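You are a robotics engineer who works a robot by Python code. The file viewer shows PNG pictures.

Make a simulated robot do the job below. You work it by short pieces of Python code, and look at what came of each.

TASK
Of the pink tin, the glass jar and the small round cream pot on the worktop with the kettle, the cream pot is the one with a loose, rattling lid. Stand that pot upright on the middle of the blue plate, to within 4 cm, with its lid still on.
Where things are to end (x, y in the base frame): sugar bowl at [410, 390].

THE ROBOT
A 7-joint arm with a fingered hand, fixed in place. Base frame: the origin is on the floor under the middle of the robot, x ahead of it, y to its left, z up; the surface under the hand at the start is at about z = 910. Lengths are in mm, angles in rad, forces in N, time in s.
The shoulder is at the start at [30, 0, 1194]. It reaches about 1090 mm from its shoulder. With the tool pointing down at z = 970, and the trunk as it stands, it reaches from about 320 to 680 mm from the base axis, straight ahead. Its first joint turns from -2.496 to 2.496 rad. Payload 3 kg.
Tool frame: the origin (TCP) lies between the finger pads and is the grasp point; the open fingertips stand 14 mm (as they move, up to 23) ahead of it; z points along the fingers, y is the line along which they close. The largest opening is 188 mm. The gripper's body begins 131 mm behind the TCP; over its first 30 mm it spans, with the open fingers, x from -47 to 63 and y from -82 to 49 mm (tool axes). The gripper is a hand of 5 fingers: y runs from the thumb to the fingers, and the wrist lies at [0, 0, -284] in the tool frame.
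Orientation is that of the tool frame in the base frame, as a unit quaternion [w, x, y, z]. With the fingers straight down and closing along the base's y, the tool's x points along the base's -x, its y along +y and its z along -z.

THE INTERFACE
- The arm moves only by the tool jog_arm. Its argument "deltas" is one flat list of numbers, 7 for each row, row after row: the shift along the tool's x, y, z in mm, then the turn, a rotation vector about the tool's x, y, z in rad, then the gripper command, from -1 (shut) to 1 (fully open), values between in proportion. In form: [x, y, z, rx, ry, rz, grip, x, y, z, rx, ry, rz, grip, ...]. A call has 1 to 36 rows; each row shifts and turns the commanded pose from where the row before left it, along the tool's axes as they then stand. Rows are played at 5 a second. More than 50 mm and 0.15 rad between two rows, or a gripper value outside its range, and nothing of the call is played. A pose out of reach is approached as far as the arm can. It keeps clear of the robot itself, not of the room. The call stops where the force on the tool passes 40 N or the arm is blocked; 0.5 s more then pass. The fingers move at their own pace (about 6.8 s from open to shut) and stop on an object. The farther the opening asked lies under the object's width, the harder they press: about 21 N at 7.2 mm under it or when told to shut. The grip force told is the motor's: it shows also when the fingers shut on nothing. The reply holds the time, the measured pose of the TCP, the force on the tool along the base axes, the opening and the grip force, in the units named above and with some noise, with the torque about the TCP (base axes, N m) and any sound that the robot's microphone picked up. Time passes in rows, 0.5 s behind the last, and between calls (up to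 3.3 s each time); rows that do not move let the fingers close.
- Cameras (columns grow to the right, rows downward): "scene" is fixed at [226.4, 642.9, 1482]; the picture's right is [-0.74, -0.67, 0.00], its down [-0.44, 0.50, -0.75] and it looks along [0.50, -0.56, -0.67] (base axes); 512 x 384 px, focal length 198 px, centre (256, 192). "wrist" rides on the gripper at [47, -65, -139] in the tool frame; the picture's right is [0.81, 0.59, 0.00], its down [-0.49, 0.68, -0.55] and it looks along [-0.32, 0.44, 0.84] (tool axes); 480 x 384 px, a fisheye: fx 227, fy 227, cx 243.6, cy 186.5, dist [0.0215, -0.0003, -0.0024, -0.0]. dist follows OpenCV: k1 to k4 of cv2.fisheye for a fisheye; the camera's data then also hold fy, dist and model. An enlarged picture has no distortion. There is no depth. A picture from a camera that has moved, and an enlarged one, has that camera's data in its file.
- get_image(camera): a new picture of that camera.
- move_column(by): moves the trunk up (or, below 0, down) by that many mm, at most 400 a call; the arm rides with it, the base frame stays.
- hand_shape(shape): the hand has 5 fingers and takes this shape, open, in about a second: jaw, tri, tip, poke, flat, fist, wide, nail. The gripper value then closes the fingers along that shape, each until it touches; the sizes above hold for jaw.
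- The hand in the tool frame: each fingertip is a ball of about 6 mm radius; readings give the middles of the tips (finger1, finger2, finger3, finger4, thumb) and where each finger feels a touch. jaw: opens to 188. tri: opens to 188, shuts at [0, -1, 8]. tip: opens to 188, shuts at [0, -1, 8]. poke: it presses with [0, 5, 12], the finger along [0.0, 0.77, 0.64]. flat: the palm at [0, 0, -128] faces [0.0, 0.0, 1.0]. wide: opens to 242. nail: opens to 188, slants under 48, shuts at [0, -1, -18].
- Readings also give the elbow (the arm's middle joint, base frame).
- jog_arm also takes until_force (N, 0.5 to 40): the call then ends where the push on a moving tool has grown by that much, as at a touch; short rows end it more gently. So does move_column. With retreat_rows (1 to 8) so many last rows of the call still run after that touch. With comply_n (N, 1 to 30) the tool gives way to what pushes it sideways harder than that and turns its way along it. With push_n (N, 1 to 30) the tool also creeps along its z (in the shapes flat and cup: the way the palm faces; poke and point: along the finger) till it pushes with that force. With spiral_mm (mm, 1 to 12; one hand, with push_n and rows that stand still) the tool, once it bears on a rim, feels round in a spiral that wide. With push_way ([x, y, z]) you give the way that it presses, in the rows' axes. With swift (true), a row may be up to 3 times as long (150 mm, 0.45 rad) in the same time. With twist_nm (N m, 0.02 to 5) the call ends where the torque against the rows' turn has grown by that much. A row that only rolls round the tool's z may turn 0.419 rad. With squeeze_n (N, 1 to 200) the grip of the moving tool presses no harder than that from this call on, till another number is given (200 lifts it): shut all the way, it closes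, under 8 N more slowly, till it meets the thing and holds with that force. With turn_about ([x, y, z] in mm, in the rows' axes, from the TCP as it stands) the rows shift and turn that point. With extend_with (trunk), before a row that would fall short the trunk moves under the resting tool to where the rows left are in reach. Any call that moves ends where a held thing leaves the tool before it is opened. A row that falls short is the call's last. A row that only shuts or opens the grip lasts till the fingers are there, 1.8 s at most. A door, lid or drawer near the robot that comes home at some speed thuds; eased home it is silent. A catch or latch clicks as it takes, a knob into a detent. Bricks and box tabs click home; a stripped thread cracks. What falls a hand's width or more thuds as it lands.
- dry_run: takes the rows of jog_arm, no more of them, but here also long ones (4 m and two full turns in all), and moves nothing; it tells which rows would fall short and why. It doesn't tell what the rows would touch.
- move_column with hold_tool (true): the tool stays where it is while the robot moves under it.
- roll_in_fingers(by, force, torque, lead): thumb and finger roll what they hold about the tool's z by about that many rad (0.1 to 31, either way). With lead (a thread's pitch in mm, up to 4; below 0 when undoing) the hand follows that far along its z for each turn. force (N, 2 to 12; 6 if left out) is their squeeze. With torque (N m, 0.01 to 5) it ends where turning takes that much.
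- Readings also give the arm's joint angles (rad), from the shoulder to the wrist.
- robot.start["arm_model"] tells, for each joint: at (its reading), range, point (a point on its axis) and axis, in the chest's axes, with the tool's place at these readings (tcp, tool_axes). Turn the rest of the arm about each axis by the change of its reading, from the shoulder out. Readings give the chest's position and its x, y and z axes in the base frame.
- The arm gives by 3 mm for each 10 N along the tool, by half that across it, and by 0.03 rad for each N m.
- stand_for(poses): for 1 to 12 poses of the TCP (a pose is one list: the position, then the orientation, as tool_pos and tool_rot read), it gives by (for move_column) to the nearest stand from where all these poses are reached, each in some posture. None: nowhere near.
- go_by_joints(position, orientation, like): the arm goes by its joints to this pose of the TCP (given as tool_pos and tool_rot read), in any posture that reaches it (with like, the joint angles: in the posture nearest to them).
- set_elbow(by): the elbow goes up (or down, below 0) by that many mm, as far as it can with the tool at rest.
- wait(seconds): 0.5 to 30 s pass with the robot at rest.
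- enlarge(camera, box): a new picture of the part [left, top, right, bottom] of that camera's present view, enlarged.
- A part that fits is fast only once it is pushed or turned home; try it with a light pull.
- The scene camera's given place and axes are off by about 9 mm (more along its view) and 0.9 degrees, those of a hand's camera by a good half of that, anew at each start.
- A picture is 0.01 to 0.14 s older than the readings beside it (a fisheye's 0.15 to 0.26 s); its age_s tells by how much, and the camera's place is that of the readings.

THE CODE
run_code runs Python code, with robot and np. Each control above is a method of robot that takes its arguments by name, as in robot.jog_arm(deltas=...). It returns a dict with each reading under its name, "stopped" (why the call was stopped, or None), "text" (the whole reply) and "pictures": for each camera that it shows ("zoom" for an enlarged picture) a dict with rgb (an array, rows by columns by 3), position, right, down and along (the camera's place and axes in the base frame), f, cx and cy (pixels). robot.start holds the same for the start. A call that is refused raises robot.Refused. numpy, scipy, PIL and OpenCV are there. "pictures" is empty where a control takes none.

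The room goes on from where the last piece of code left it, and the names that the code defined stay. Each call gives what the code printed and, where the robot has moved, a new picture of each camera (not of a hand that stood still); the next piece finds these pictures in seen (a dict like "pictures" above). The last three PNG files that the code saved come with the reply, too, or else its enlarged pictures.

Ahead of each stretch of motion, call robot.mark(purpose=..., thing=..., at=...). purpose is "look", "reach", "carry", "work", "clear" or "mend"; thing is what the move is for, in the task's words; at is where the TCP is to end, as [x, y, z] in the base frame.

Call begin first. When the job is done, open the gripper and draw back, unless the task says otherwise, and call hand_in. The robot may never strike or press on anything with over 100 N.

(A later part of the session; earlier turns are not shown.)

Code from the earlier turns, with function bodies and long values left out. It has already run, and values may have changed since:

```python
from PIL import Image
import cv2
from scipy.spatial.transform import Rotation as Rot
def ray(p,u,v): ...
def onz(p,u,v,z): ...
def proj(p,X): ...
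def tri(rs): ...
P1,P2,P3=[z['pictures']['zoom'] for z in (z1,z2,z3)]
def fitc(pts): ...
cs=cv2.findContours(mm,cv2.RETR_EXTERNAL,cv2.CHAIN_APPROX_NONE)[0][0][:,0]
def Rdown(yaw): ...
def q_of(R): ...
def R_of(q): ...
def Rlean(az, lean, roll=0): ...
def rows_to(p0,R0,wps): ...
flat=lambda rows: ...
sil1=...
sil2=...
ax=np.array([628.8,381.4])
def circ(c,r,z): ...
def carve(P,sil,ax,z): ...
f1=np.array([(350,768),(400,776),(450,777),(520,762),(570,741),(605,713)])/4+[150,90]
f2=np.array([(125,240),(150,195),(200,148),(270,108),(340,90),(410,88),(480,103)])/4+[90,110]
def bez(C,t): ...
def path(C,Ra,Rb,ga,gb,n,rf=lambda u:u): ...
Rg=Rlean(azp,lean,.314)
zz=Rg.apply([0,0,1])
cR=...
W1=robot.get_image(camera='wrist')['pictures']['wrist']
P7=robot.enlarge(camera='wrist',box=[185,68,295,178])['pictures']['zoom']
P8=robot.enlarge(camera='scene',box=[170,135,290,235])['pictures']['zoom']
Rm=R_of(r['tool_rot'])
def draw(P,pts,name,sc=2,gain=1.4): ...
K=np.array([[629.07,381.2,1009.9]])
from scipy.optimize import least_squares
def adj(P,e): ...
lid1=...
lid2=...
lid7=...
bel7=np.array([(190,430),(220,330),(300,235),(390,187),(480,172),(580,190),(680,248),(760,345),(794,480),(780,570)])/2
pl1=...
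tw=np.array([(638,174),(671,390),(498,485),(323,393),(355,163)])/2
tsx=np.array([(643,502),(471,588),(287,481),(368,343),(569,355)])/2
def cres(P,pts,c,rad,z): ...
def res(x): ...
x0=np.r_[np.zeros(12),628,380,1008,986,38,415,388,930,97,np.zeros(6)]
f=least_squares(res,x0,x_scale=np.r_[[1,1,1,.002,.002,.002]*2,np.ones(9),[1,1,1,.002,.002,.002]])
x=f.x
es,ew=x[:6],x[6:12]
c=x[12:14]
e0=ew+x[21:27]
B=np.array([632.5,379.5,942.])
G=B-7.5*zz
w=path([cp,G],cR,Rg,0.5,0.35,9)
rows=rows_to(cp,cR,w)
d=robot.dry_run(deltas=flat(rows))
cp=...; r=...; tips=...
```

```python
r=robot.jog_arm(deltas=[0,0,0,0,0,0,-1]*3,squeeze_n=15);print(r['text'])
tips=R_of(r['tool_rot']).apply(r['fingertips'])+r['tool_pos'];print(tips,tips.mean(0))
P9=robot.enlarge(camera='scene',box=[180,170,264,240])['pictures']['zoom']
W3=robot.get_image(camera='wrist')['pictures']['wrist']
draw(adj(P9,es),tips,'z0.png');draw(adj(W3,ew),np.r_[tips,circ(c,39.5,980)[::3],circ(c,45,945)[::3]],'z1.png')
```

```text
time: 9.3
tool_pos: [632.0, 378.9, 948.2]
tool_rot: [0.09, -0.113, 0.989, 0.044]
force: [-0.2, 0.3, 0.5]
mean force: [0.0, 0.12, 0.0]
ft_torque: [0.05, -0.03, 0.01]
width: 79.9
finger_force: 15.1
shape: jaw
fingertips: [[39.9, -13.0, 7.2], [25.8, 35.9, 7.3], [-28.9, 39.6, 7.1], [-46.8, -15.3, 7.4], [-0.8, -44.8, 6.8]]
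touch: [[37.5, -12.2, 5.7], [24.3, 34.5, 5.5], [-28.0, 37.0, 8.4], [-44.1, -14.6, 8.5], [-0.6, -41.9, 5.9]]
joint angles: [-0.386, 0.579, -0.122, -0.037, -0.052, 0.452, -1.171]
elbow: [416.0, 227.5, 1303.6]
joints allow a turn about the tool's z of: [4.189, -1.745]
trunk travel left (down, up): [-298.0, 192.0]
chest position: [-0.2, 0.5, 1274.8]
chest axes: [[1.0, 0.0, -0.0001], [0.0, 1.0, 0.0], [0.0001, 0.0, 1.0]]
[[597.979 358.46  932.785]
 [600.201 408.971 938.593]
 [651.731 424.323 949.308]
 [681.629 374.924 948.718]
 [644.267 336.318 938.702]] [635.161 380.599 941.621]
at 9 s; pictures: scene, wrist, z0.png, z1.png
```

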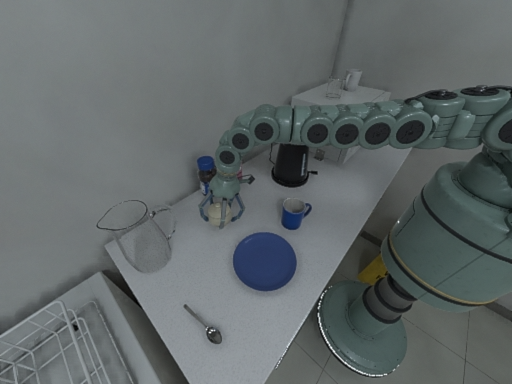

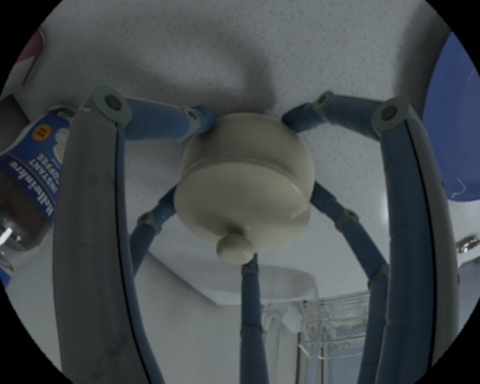

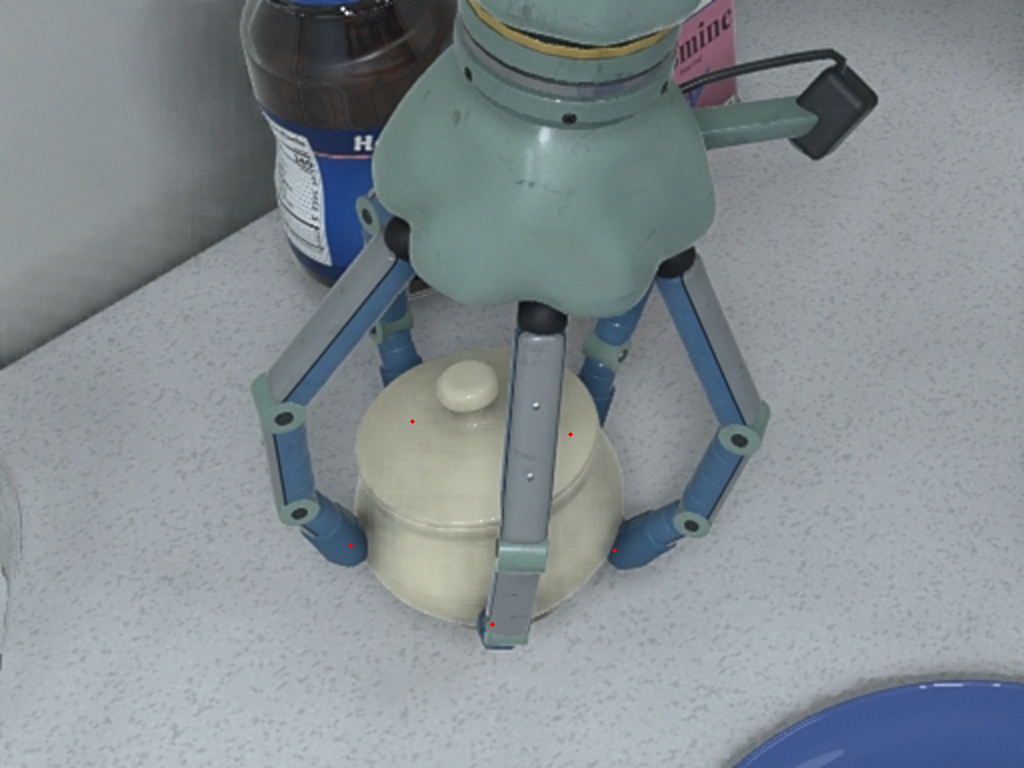

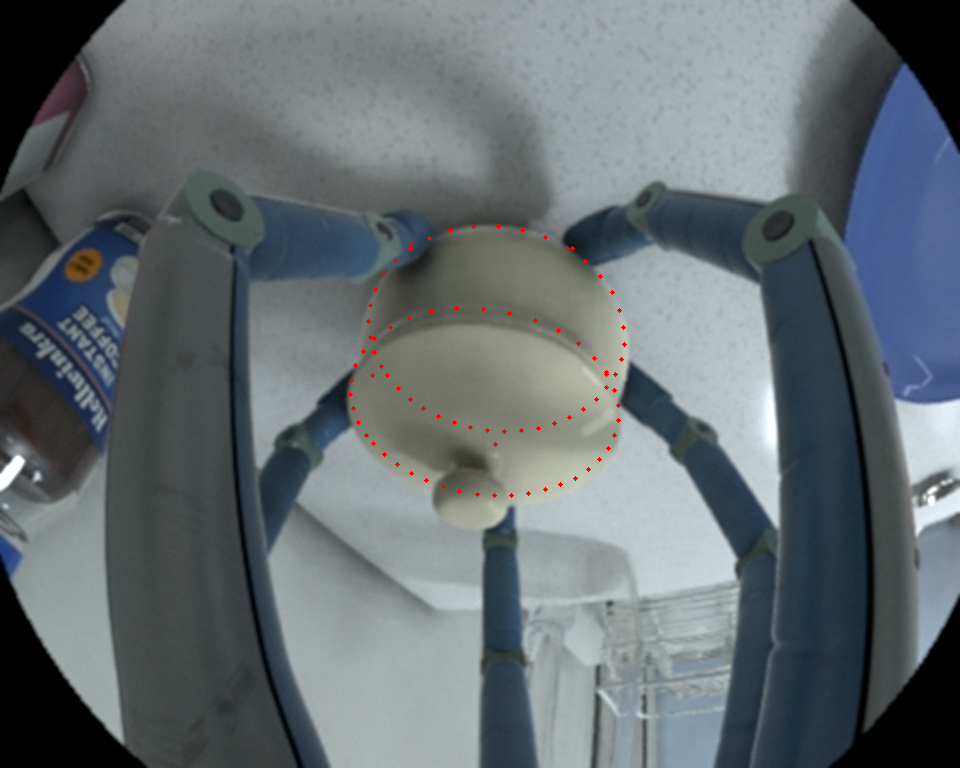

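```python
T=np.array([407.,388.5,G[2]+6])
up=G+[-12,0,52]
w=path([cp,G+[0,0,35],up],cR,Rg,-1,-1,7)
rows=rows_to(cp,cR,w)
w2=path([up,up+[-40,2,25],T+[0,0,80],T+[0,0,22]],Rg,Rg,-1,-1,16)
d=robot.dry_run(deltas=flat(rows_to(cp,cR,w+w2+[(T,Rg,-1),(T-140*zz,Rg,-1)])));print(d['text'])
if 'every row is in reach' in d['text']:
    robot.mark(purpose='carry',thing='cream pot',at=[float(x) for x in T])
    r=robot.jog_arm(deltas=flat(rows));print(r['text']);cp=up
    P9=robot.enlarge(camera='scene',box=[175,160,265,235])['pictures']['zoom']
    W4=robot.get_image(camera='wrist')['pictures']['wrist']
    tips=R_of(r['tool_rot']).apply(r['fingertips'])+r['tool_pos']
    draw(adj(P9,es),tips,'z0.png');draw(adj(W4,ew),np.r_[circ(c,39.5,980)[::3],circ(c,45,945)[::3]]+(up-G),'z1.png')
```

```text
every row is in reach
fingertips at the last pose, as now bent (base frame): [[348.0, 353.0, 1077.0], [350.0, 404.0, 1083.0], [402.0, 420.0, 1093.0], [432.0, 370.0, 1093.0], [394.0, 331.0, 1082.0]]
time: 11.2
tool_pos: [617.9, 379.2, 1001.7]
tool_rot: [0.09, -0.113, 0.989, 0.044]
force: [0.8, -0.9, -3.6]
ft_torque: [0.01, 0.03, -0.04]
width: 79.9
finger_force: 14.9
shape: jaw
fingertips: [[39.9, -13.0, 7.2], [25.8, 35.9, 7.3], [-28.9, 39.6, 7.1], [-46.8, -15.3, 7.4], [-0.8, -44.8, 6.8]]
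touch: [[36.8, -11.4, 6.4], [23.8, 34.4, 6.1], [-28.5, 37.7, 8.5], [-43.8, -14.5, 8.6], [-0.6, -41.6, 5.4]]
joint angles: [-0.351, 0.501, -0.152, 0.038, 0.002, 0.428, -1.141]
elbow: [408.2, 225.1, 1369.5]
joints allow a turn about the tool's z of: [4.363, -1.92]
trunk travel left (down, up): [-298.0, 192.0]
chest position: [-0.0, 0.5, 1274.8]
chest axes: [[1.0, 0.0, -0.0002], [0.0, 1.0, -0.0001], [0.0002, 0.0001, 1.0]]
at 11 s; pictures: scene, wrist, z0.png, z1.png
```

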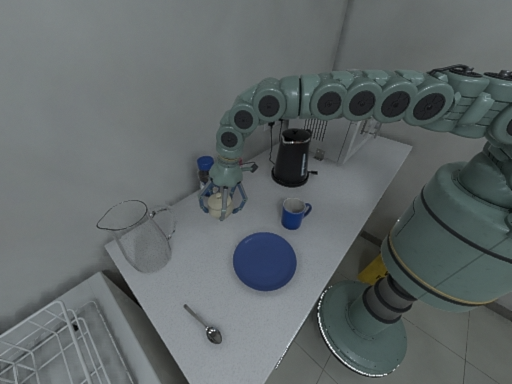

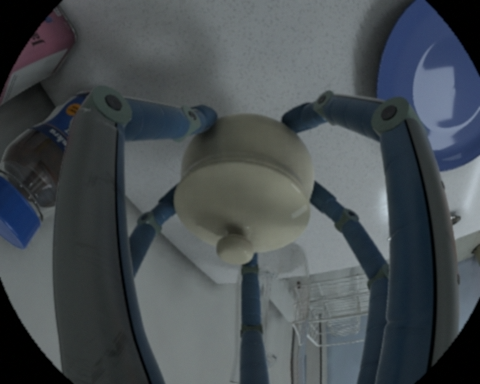

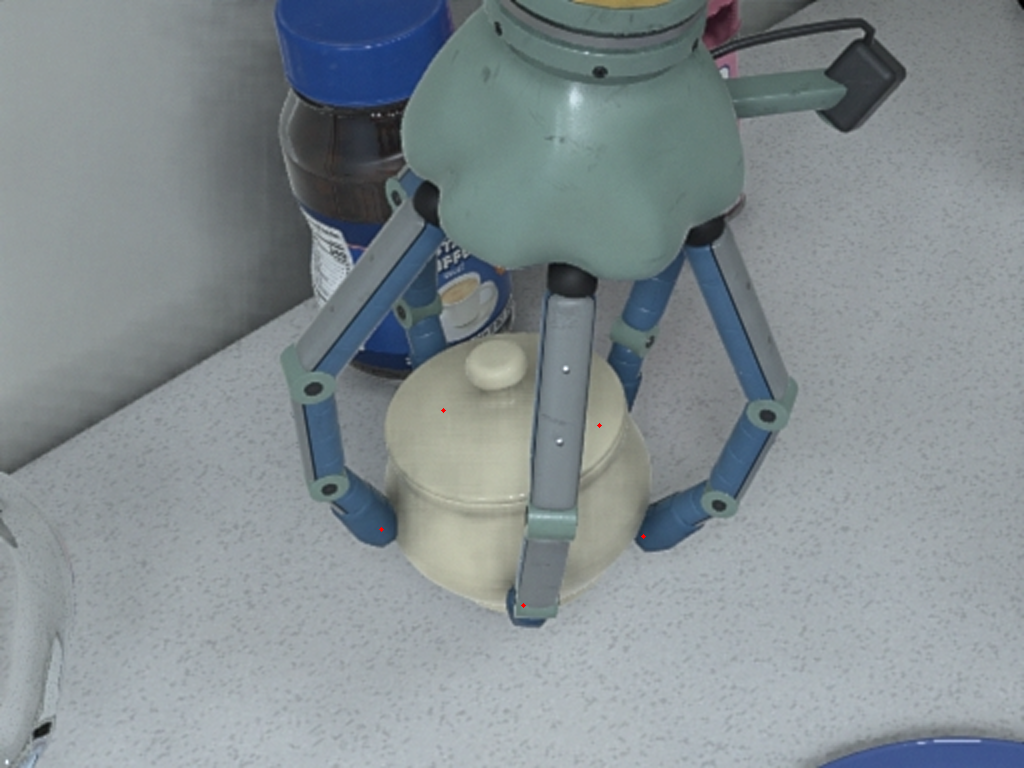

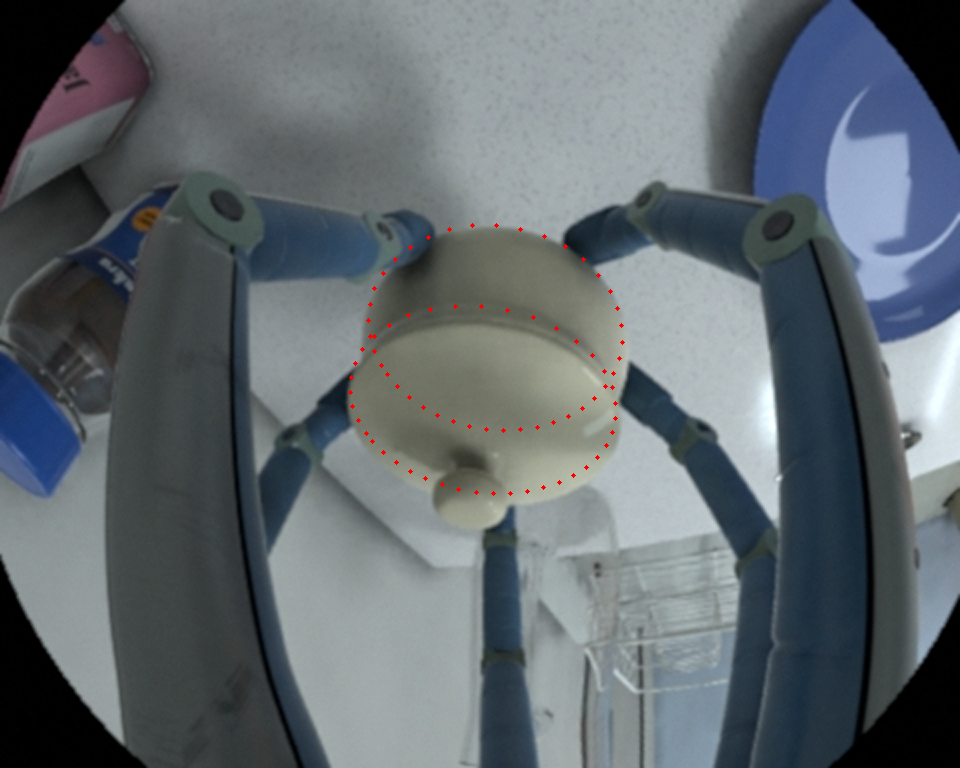

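```python
print(np.array([x[0] for x in w2]).round())
r=robot.jog_arm(deltas=flat(rows_to(cp,cR,w2)));print(r['text']);cp=w2[-1][0]
P9=robot.enlarge(camera='scene',box=[205,205,325,300])['pictures']['zoom']
tips=R_of(r['tool_rot']).apply(r['fingertips'])+r['tool_pos']
draw(adj(P9,es),np.r_[tips,circ([410,390],98.8,933)[::3]],'z0.png')
```

```text
[[ 617.  379. 1002.]
 [ 611.  379. 1005.]
 [ 601.  380. 1009.]
 [ 587.  380. 1013.]
 [ 570.  381. 1016.]
 [ 550.  382. 1019.]
 [ 528.  383. 1020.]
 [ 505.  384. 1021.]
 [ 482.  385. 1019.]
 [ 461.  386. 1017.]
 [ 441.  387. 1012.]
 [ 425.  388. 1004.]
 [ 414.  388.  995.]
 [ 408.  388.  986.]
 [ 407.  388.  980.]
 [ 407.  388.  977.]]
time: 14.9
tool_pos: [407.7, 388.8, 978.4]
tool_rot: [0.09, -0.113, 0.989, 0.044]
force: [-0.6, -0.2, -3.5]
ft_torque: [0.02, 0.02, -0.05]
width: 79.9
finger_force: 15.2
shape: jaw
fingertips: [[39.9, -13.0, 7.2], [25.8, 35.9, 7.3], [-28.9, 39.6, 7.1], [-46.8, -15.3, 7.4], [-0.8, -44.8, 6.8]]
touch: [[37.1, -12.3, 5.8], [23.1, 33.5, 6.4], [-27.7, 36.8, 7.7], [-44.0, -13.7, 8.0], [0.5, -42.1, 5.7]]
joint angles: [-0.63, 0.309, -0.229, 0.386, 0.405, 0.157, -1.117]
elbow: [259.3, 286.9, 1457.6]
joints allow a turn about the tool's z of: [4.189, -2.269]
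trunk travel left (down, up): [-298.0, 192.0]
chest position: [-0.2, 0.4, 1274.8]
chest axes: [[1.0, 0.0, -0.0001], [0.0, 1.0, 0.0], [0.0001, 0.0, 1.0]]
at 15 s; pictures: scene, wrist, z0.png
```

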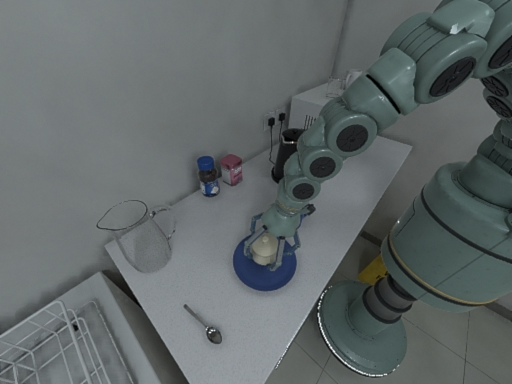

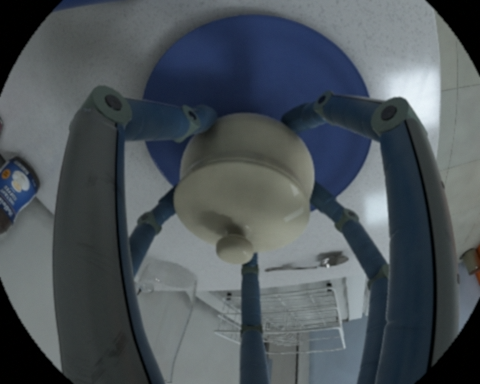

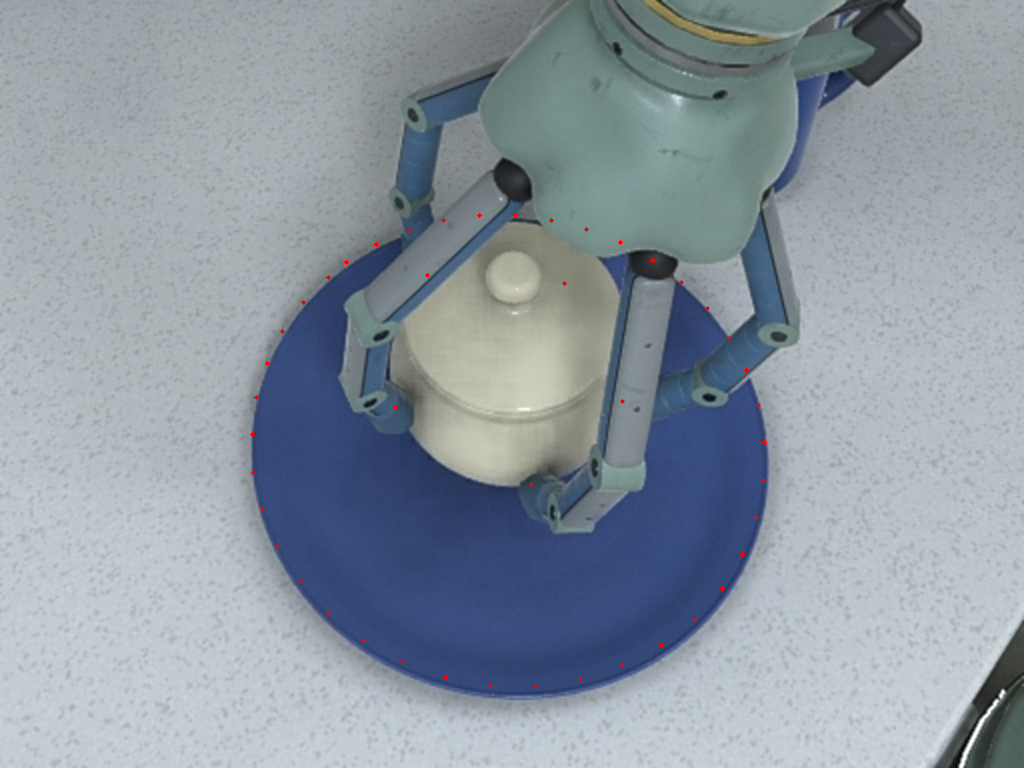

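```python
dz=np.cumsum([3,4,4,3,2]+[1.2]*11)
rows=rows_to(cp,cR,[(cp-[0,0,d],Rg,-1) for d in dz])
r=robot.jog_arm(deltas=flat(rows),until_force=3);print(r['text'])
```

```text
time: 18.1
tool_pos: [406.9, 388.9, 953.6]
tool_rot: [0.089, -0.113, 0.989, 0.043]
force: [0.2, 0.3, -2.3]
ft_torque: [0.03, -0.03, -0.01]
width: 79.8
finger_force: 14.8
shape: jaw
fingertips: [[39.9, -13.0, 7.2], [25.8, 35.9, 7.3], [-28.9, 39.6, 7.1], [-47.5, -15.1, 7.6], [-0.8, -44.8, 6.8]]
touch: [[37.3, -12.2, 6.7], [24.5, 33.2, 6.1], [-28.4, 36.9, 8.2], [-44.6, -13.2, 7.7], [-0.5, -42.1, 6.1]]
joint angles: [-0.623, 0.328, -0.232, 0.384, 0.4, 0.141, -1.11]
elbow: [264.6, 290.3, 1436.4]
joints allow a turn about the tool's z of: [4.189, -2.269]
trunk travel left (down, up): [-298.0, 192.0]
chest position: [-0.2, 0.5, 1274.8]
chest axes: [[1.0, 0.0, -0.0001], [0.0, 1.0, -0.0001], [0.0001, 0.0001, 1.0]]
stopped in row 13: the force on the tool changed by as much as was asked; the commanded pose now lies on the row's line, as far along as the tool got
at 18 s; pictures: scene, wrist
```

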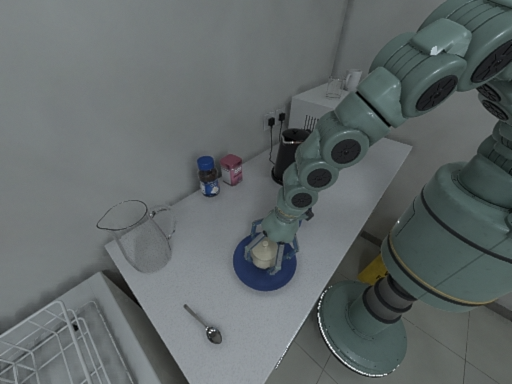

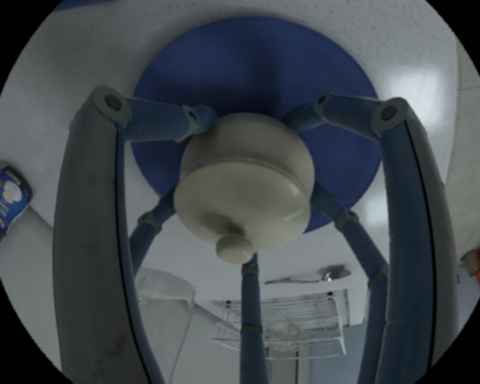

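```python
cp=np.array([407,388.5,953.3])
out=cp+[-10,-6,150]
robot.mark(purpose='clear',thing='cream pot',at=[float(x) for x in out])
r=robot.jog_arm(deltas=[0,0,0,0,0,0,0.33]*2);print(r['text'])
tips=R_of(r['tool_rot']).apply(r['fingertips'])+r['tool_pos'];print(tips,np.linalg.norm(tips[:,:2]-[410,390],axis=1))
P9=robot.enlarge(camera='scene',box=[205,205,325,300])['pictures']['zoom']
draw(adj(P9,es),tips,'z0.png')
```

```text
time: 19.9
tool_pos: [406.9, 388.9, 953.6]
tool_rot: [0.089, -0.113, 0.989, 0.043]
force: [-0.9, -0.5, -0.5]
mean force: [0.0, 0.08, -0.6]
ft_torque: [0.01, 0.0, -0.02]
width: 122.1
finger_force: 0.1
shape: jaw
fingertips: [[65.4, -20.7, 8.3], [40.6, 55.4, 7.5], [-40.3, 55.5, 8.1], [-66.1, -21.1, 8.1], [-0.7, -68.5, 6.4]]
joint angles: [-0.623, 0.328, -0.232, 0.382, 0.398, 0.141, -1.108]
elbow: [264.6, 290.3, 1436.4]
joints allow a turn about the tool's z of: [4.189, -2.269]
trunk travel left (down, up): [-298.0, 192.0]
chest position: [-0.3, 0.4, 1274.8]
chest axes: [[1.0, 0.0, 0.0], [0.0, 1.0, 0.0], [0.0, 0.0, 1.0]]
[[350.366 355.569 931.978]
 [356.427 434.711 942.305]
 [434.058 452.323 956.741]
 [476.487 383.527 956.559]
 [424.459 323.225 943.009]] [68.86  69.779 66.806 66.802 68.323]
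at 20 s; pictures: scene, wrist, z0.png
```

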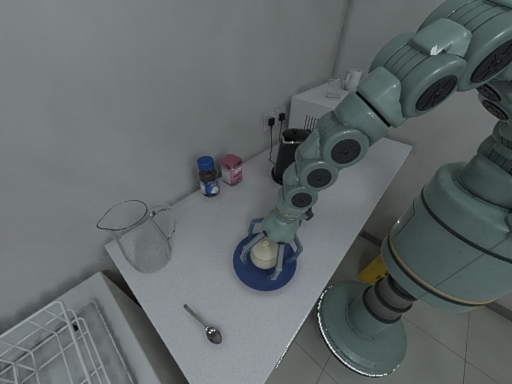

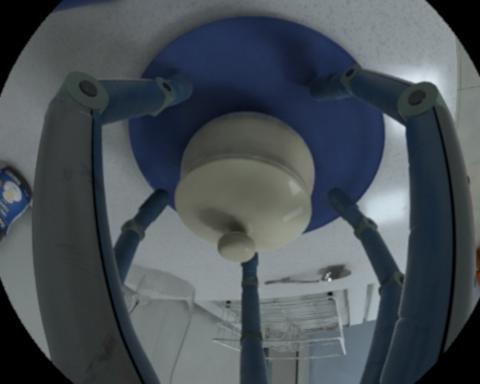

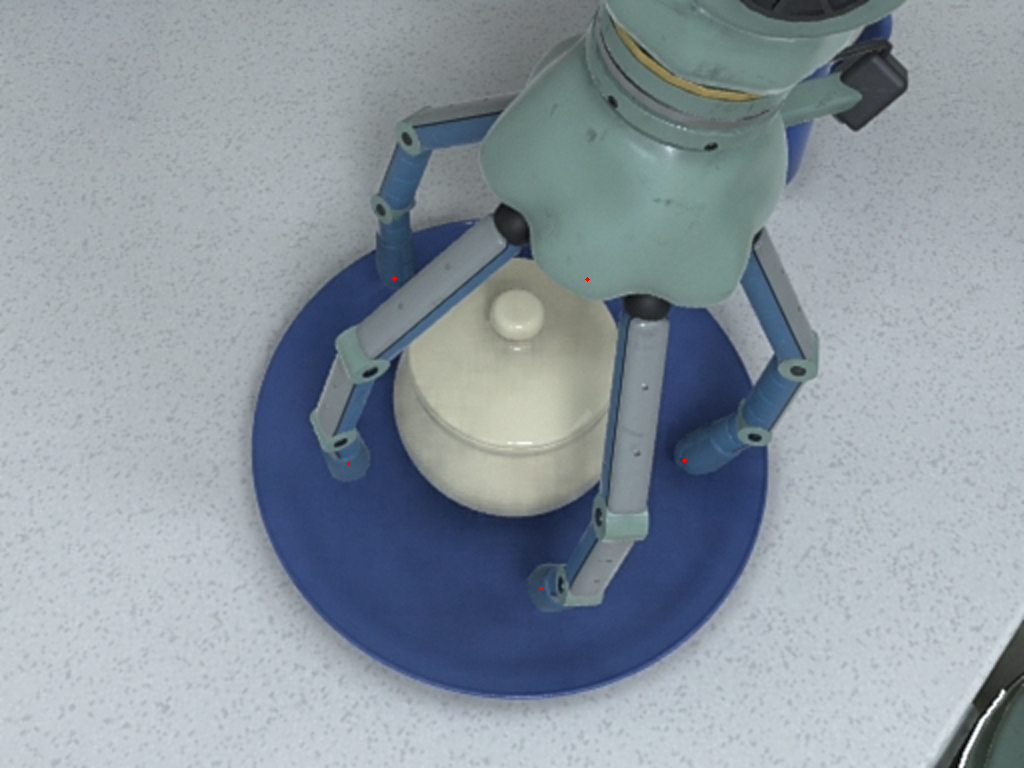

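```python
out=cp+[0,0,170]
w=path([cp,out],cR,Rg,0.33,0.33,11)
w=[(p,R,0.33 if i<3 else min(1,0.33+(i-2)*0.1)) for i,(p,R,g) in enumerate(w)]
rows=rows_to(cp,cR,w)
d=robot.dry_run(deltas=flat(rows));print(d['text'])
if 'every row is in reach' in d['text']:
    robot.mark(purpose='clear',thing='cream pot',at=[float(x) for x in out])
    r=robot.jog_arm(deltas=flat(rows));print(r['text']);cp=out
    PA=robot.enlarge(camera='scene',box=[180,140,340,300])['pictures']['zoom']
    PB=robot.enlarge(camera='wrist',box=[175,35,320,180])['pictures']['zoom']
    ref=np.r_[[[410,390,1007]],circ([410,390],39.5,985)[::4],circ([410,390],98.8,933)[::4]]
    draw(adj(PA,es),ref,'z0.png',gain=1.1);draw(adj(PB,ew),ref,'z1.png')
```

```text
every row is in reach
fingertips at the last pose, as now bent (base frame): [[350.0, 354.0, 1103.0], [356.0, 433.0, 1113.0], [434.0, 452.0, 1128.0], [476.0, 383.0, 1127.0], [424.0, 322.0, 1113.0]]
time: 22.6
tool_pos: [406.4, 387.0, 1124.3]
tool_rot: [0.089, -0.113, 0.989, 0.043]
force: [0.2, -1.1, 0.1]
ft_torque: [-0.02, -0.04, -0.04]
width: 187.3
finger_force: 0.0
shape: jaw
fingertips: [[96.8, -31.0, 7.8], [59.1, 81.1, 7.9], [-59.0, 80.8, 8.6], [-94.4, -31.2, 8.1], [0.2, -100.2, 8.5]]
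joint angles: [-0.621, 0.209, -0.211, 0.363, 0.363, 0.284, -1.103]
elbow: [223.8, 251.5, 1561.1]
joints allow a turn about the tool's z of: [4.189, -2.269]
trunk travel left (down, up): [-298.0, 192.0]
chest position: [-0.3, 0.4, 1274.8]
chest axes: [[1.0, 0.0, 0.0], [0.0, 1.0, 0.0], [0.0, 0.0, 1.0]]
at 23 s; pictures: scene, wrist, z0.png, z1.png
```

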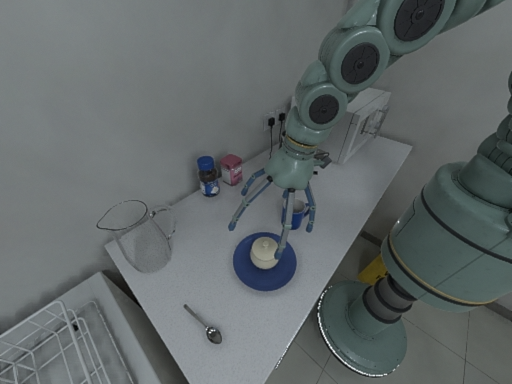

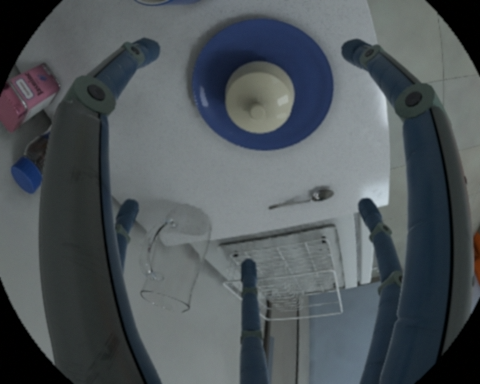

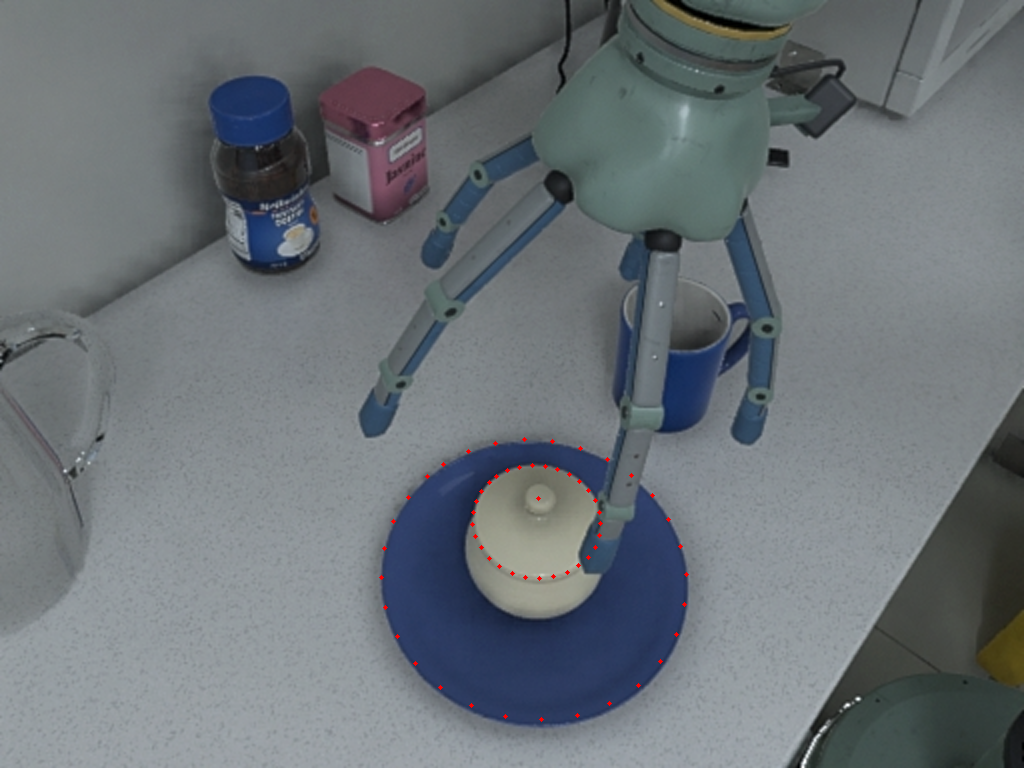

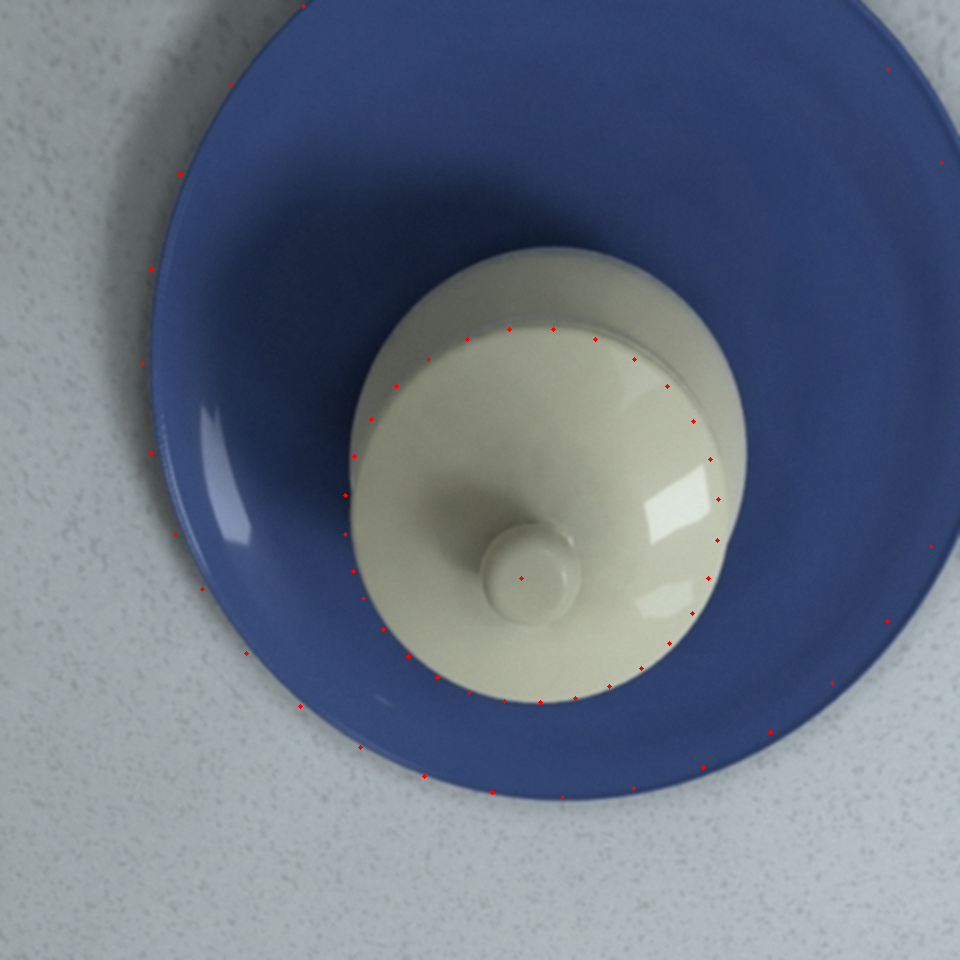

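Request:
hand_in()

```text
Handed in.
```

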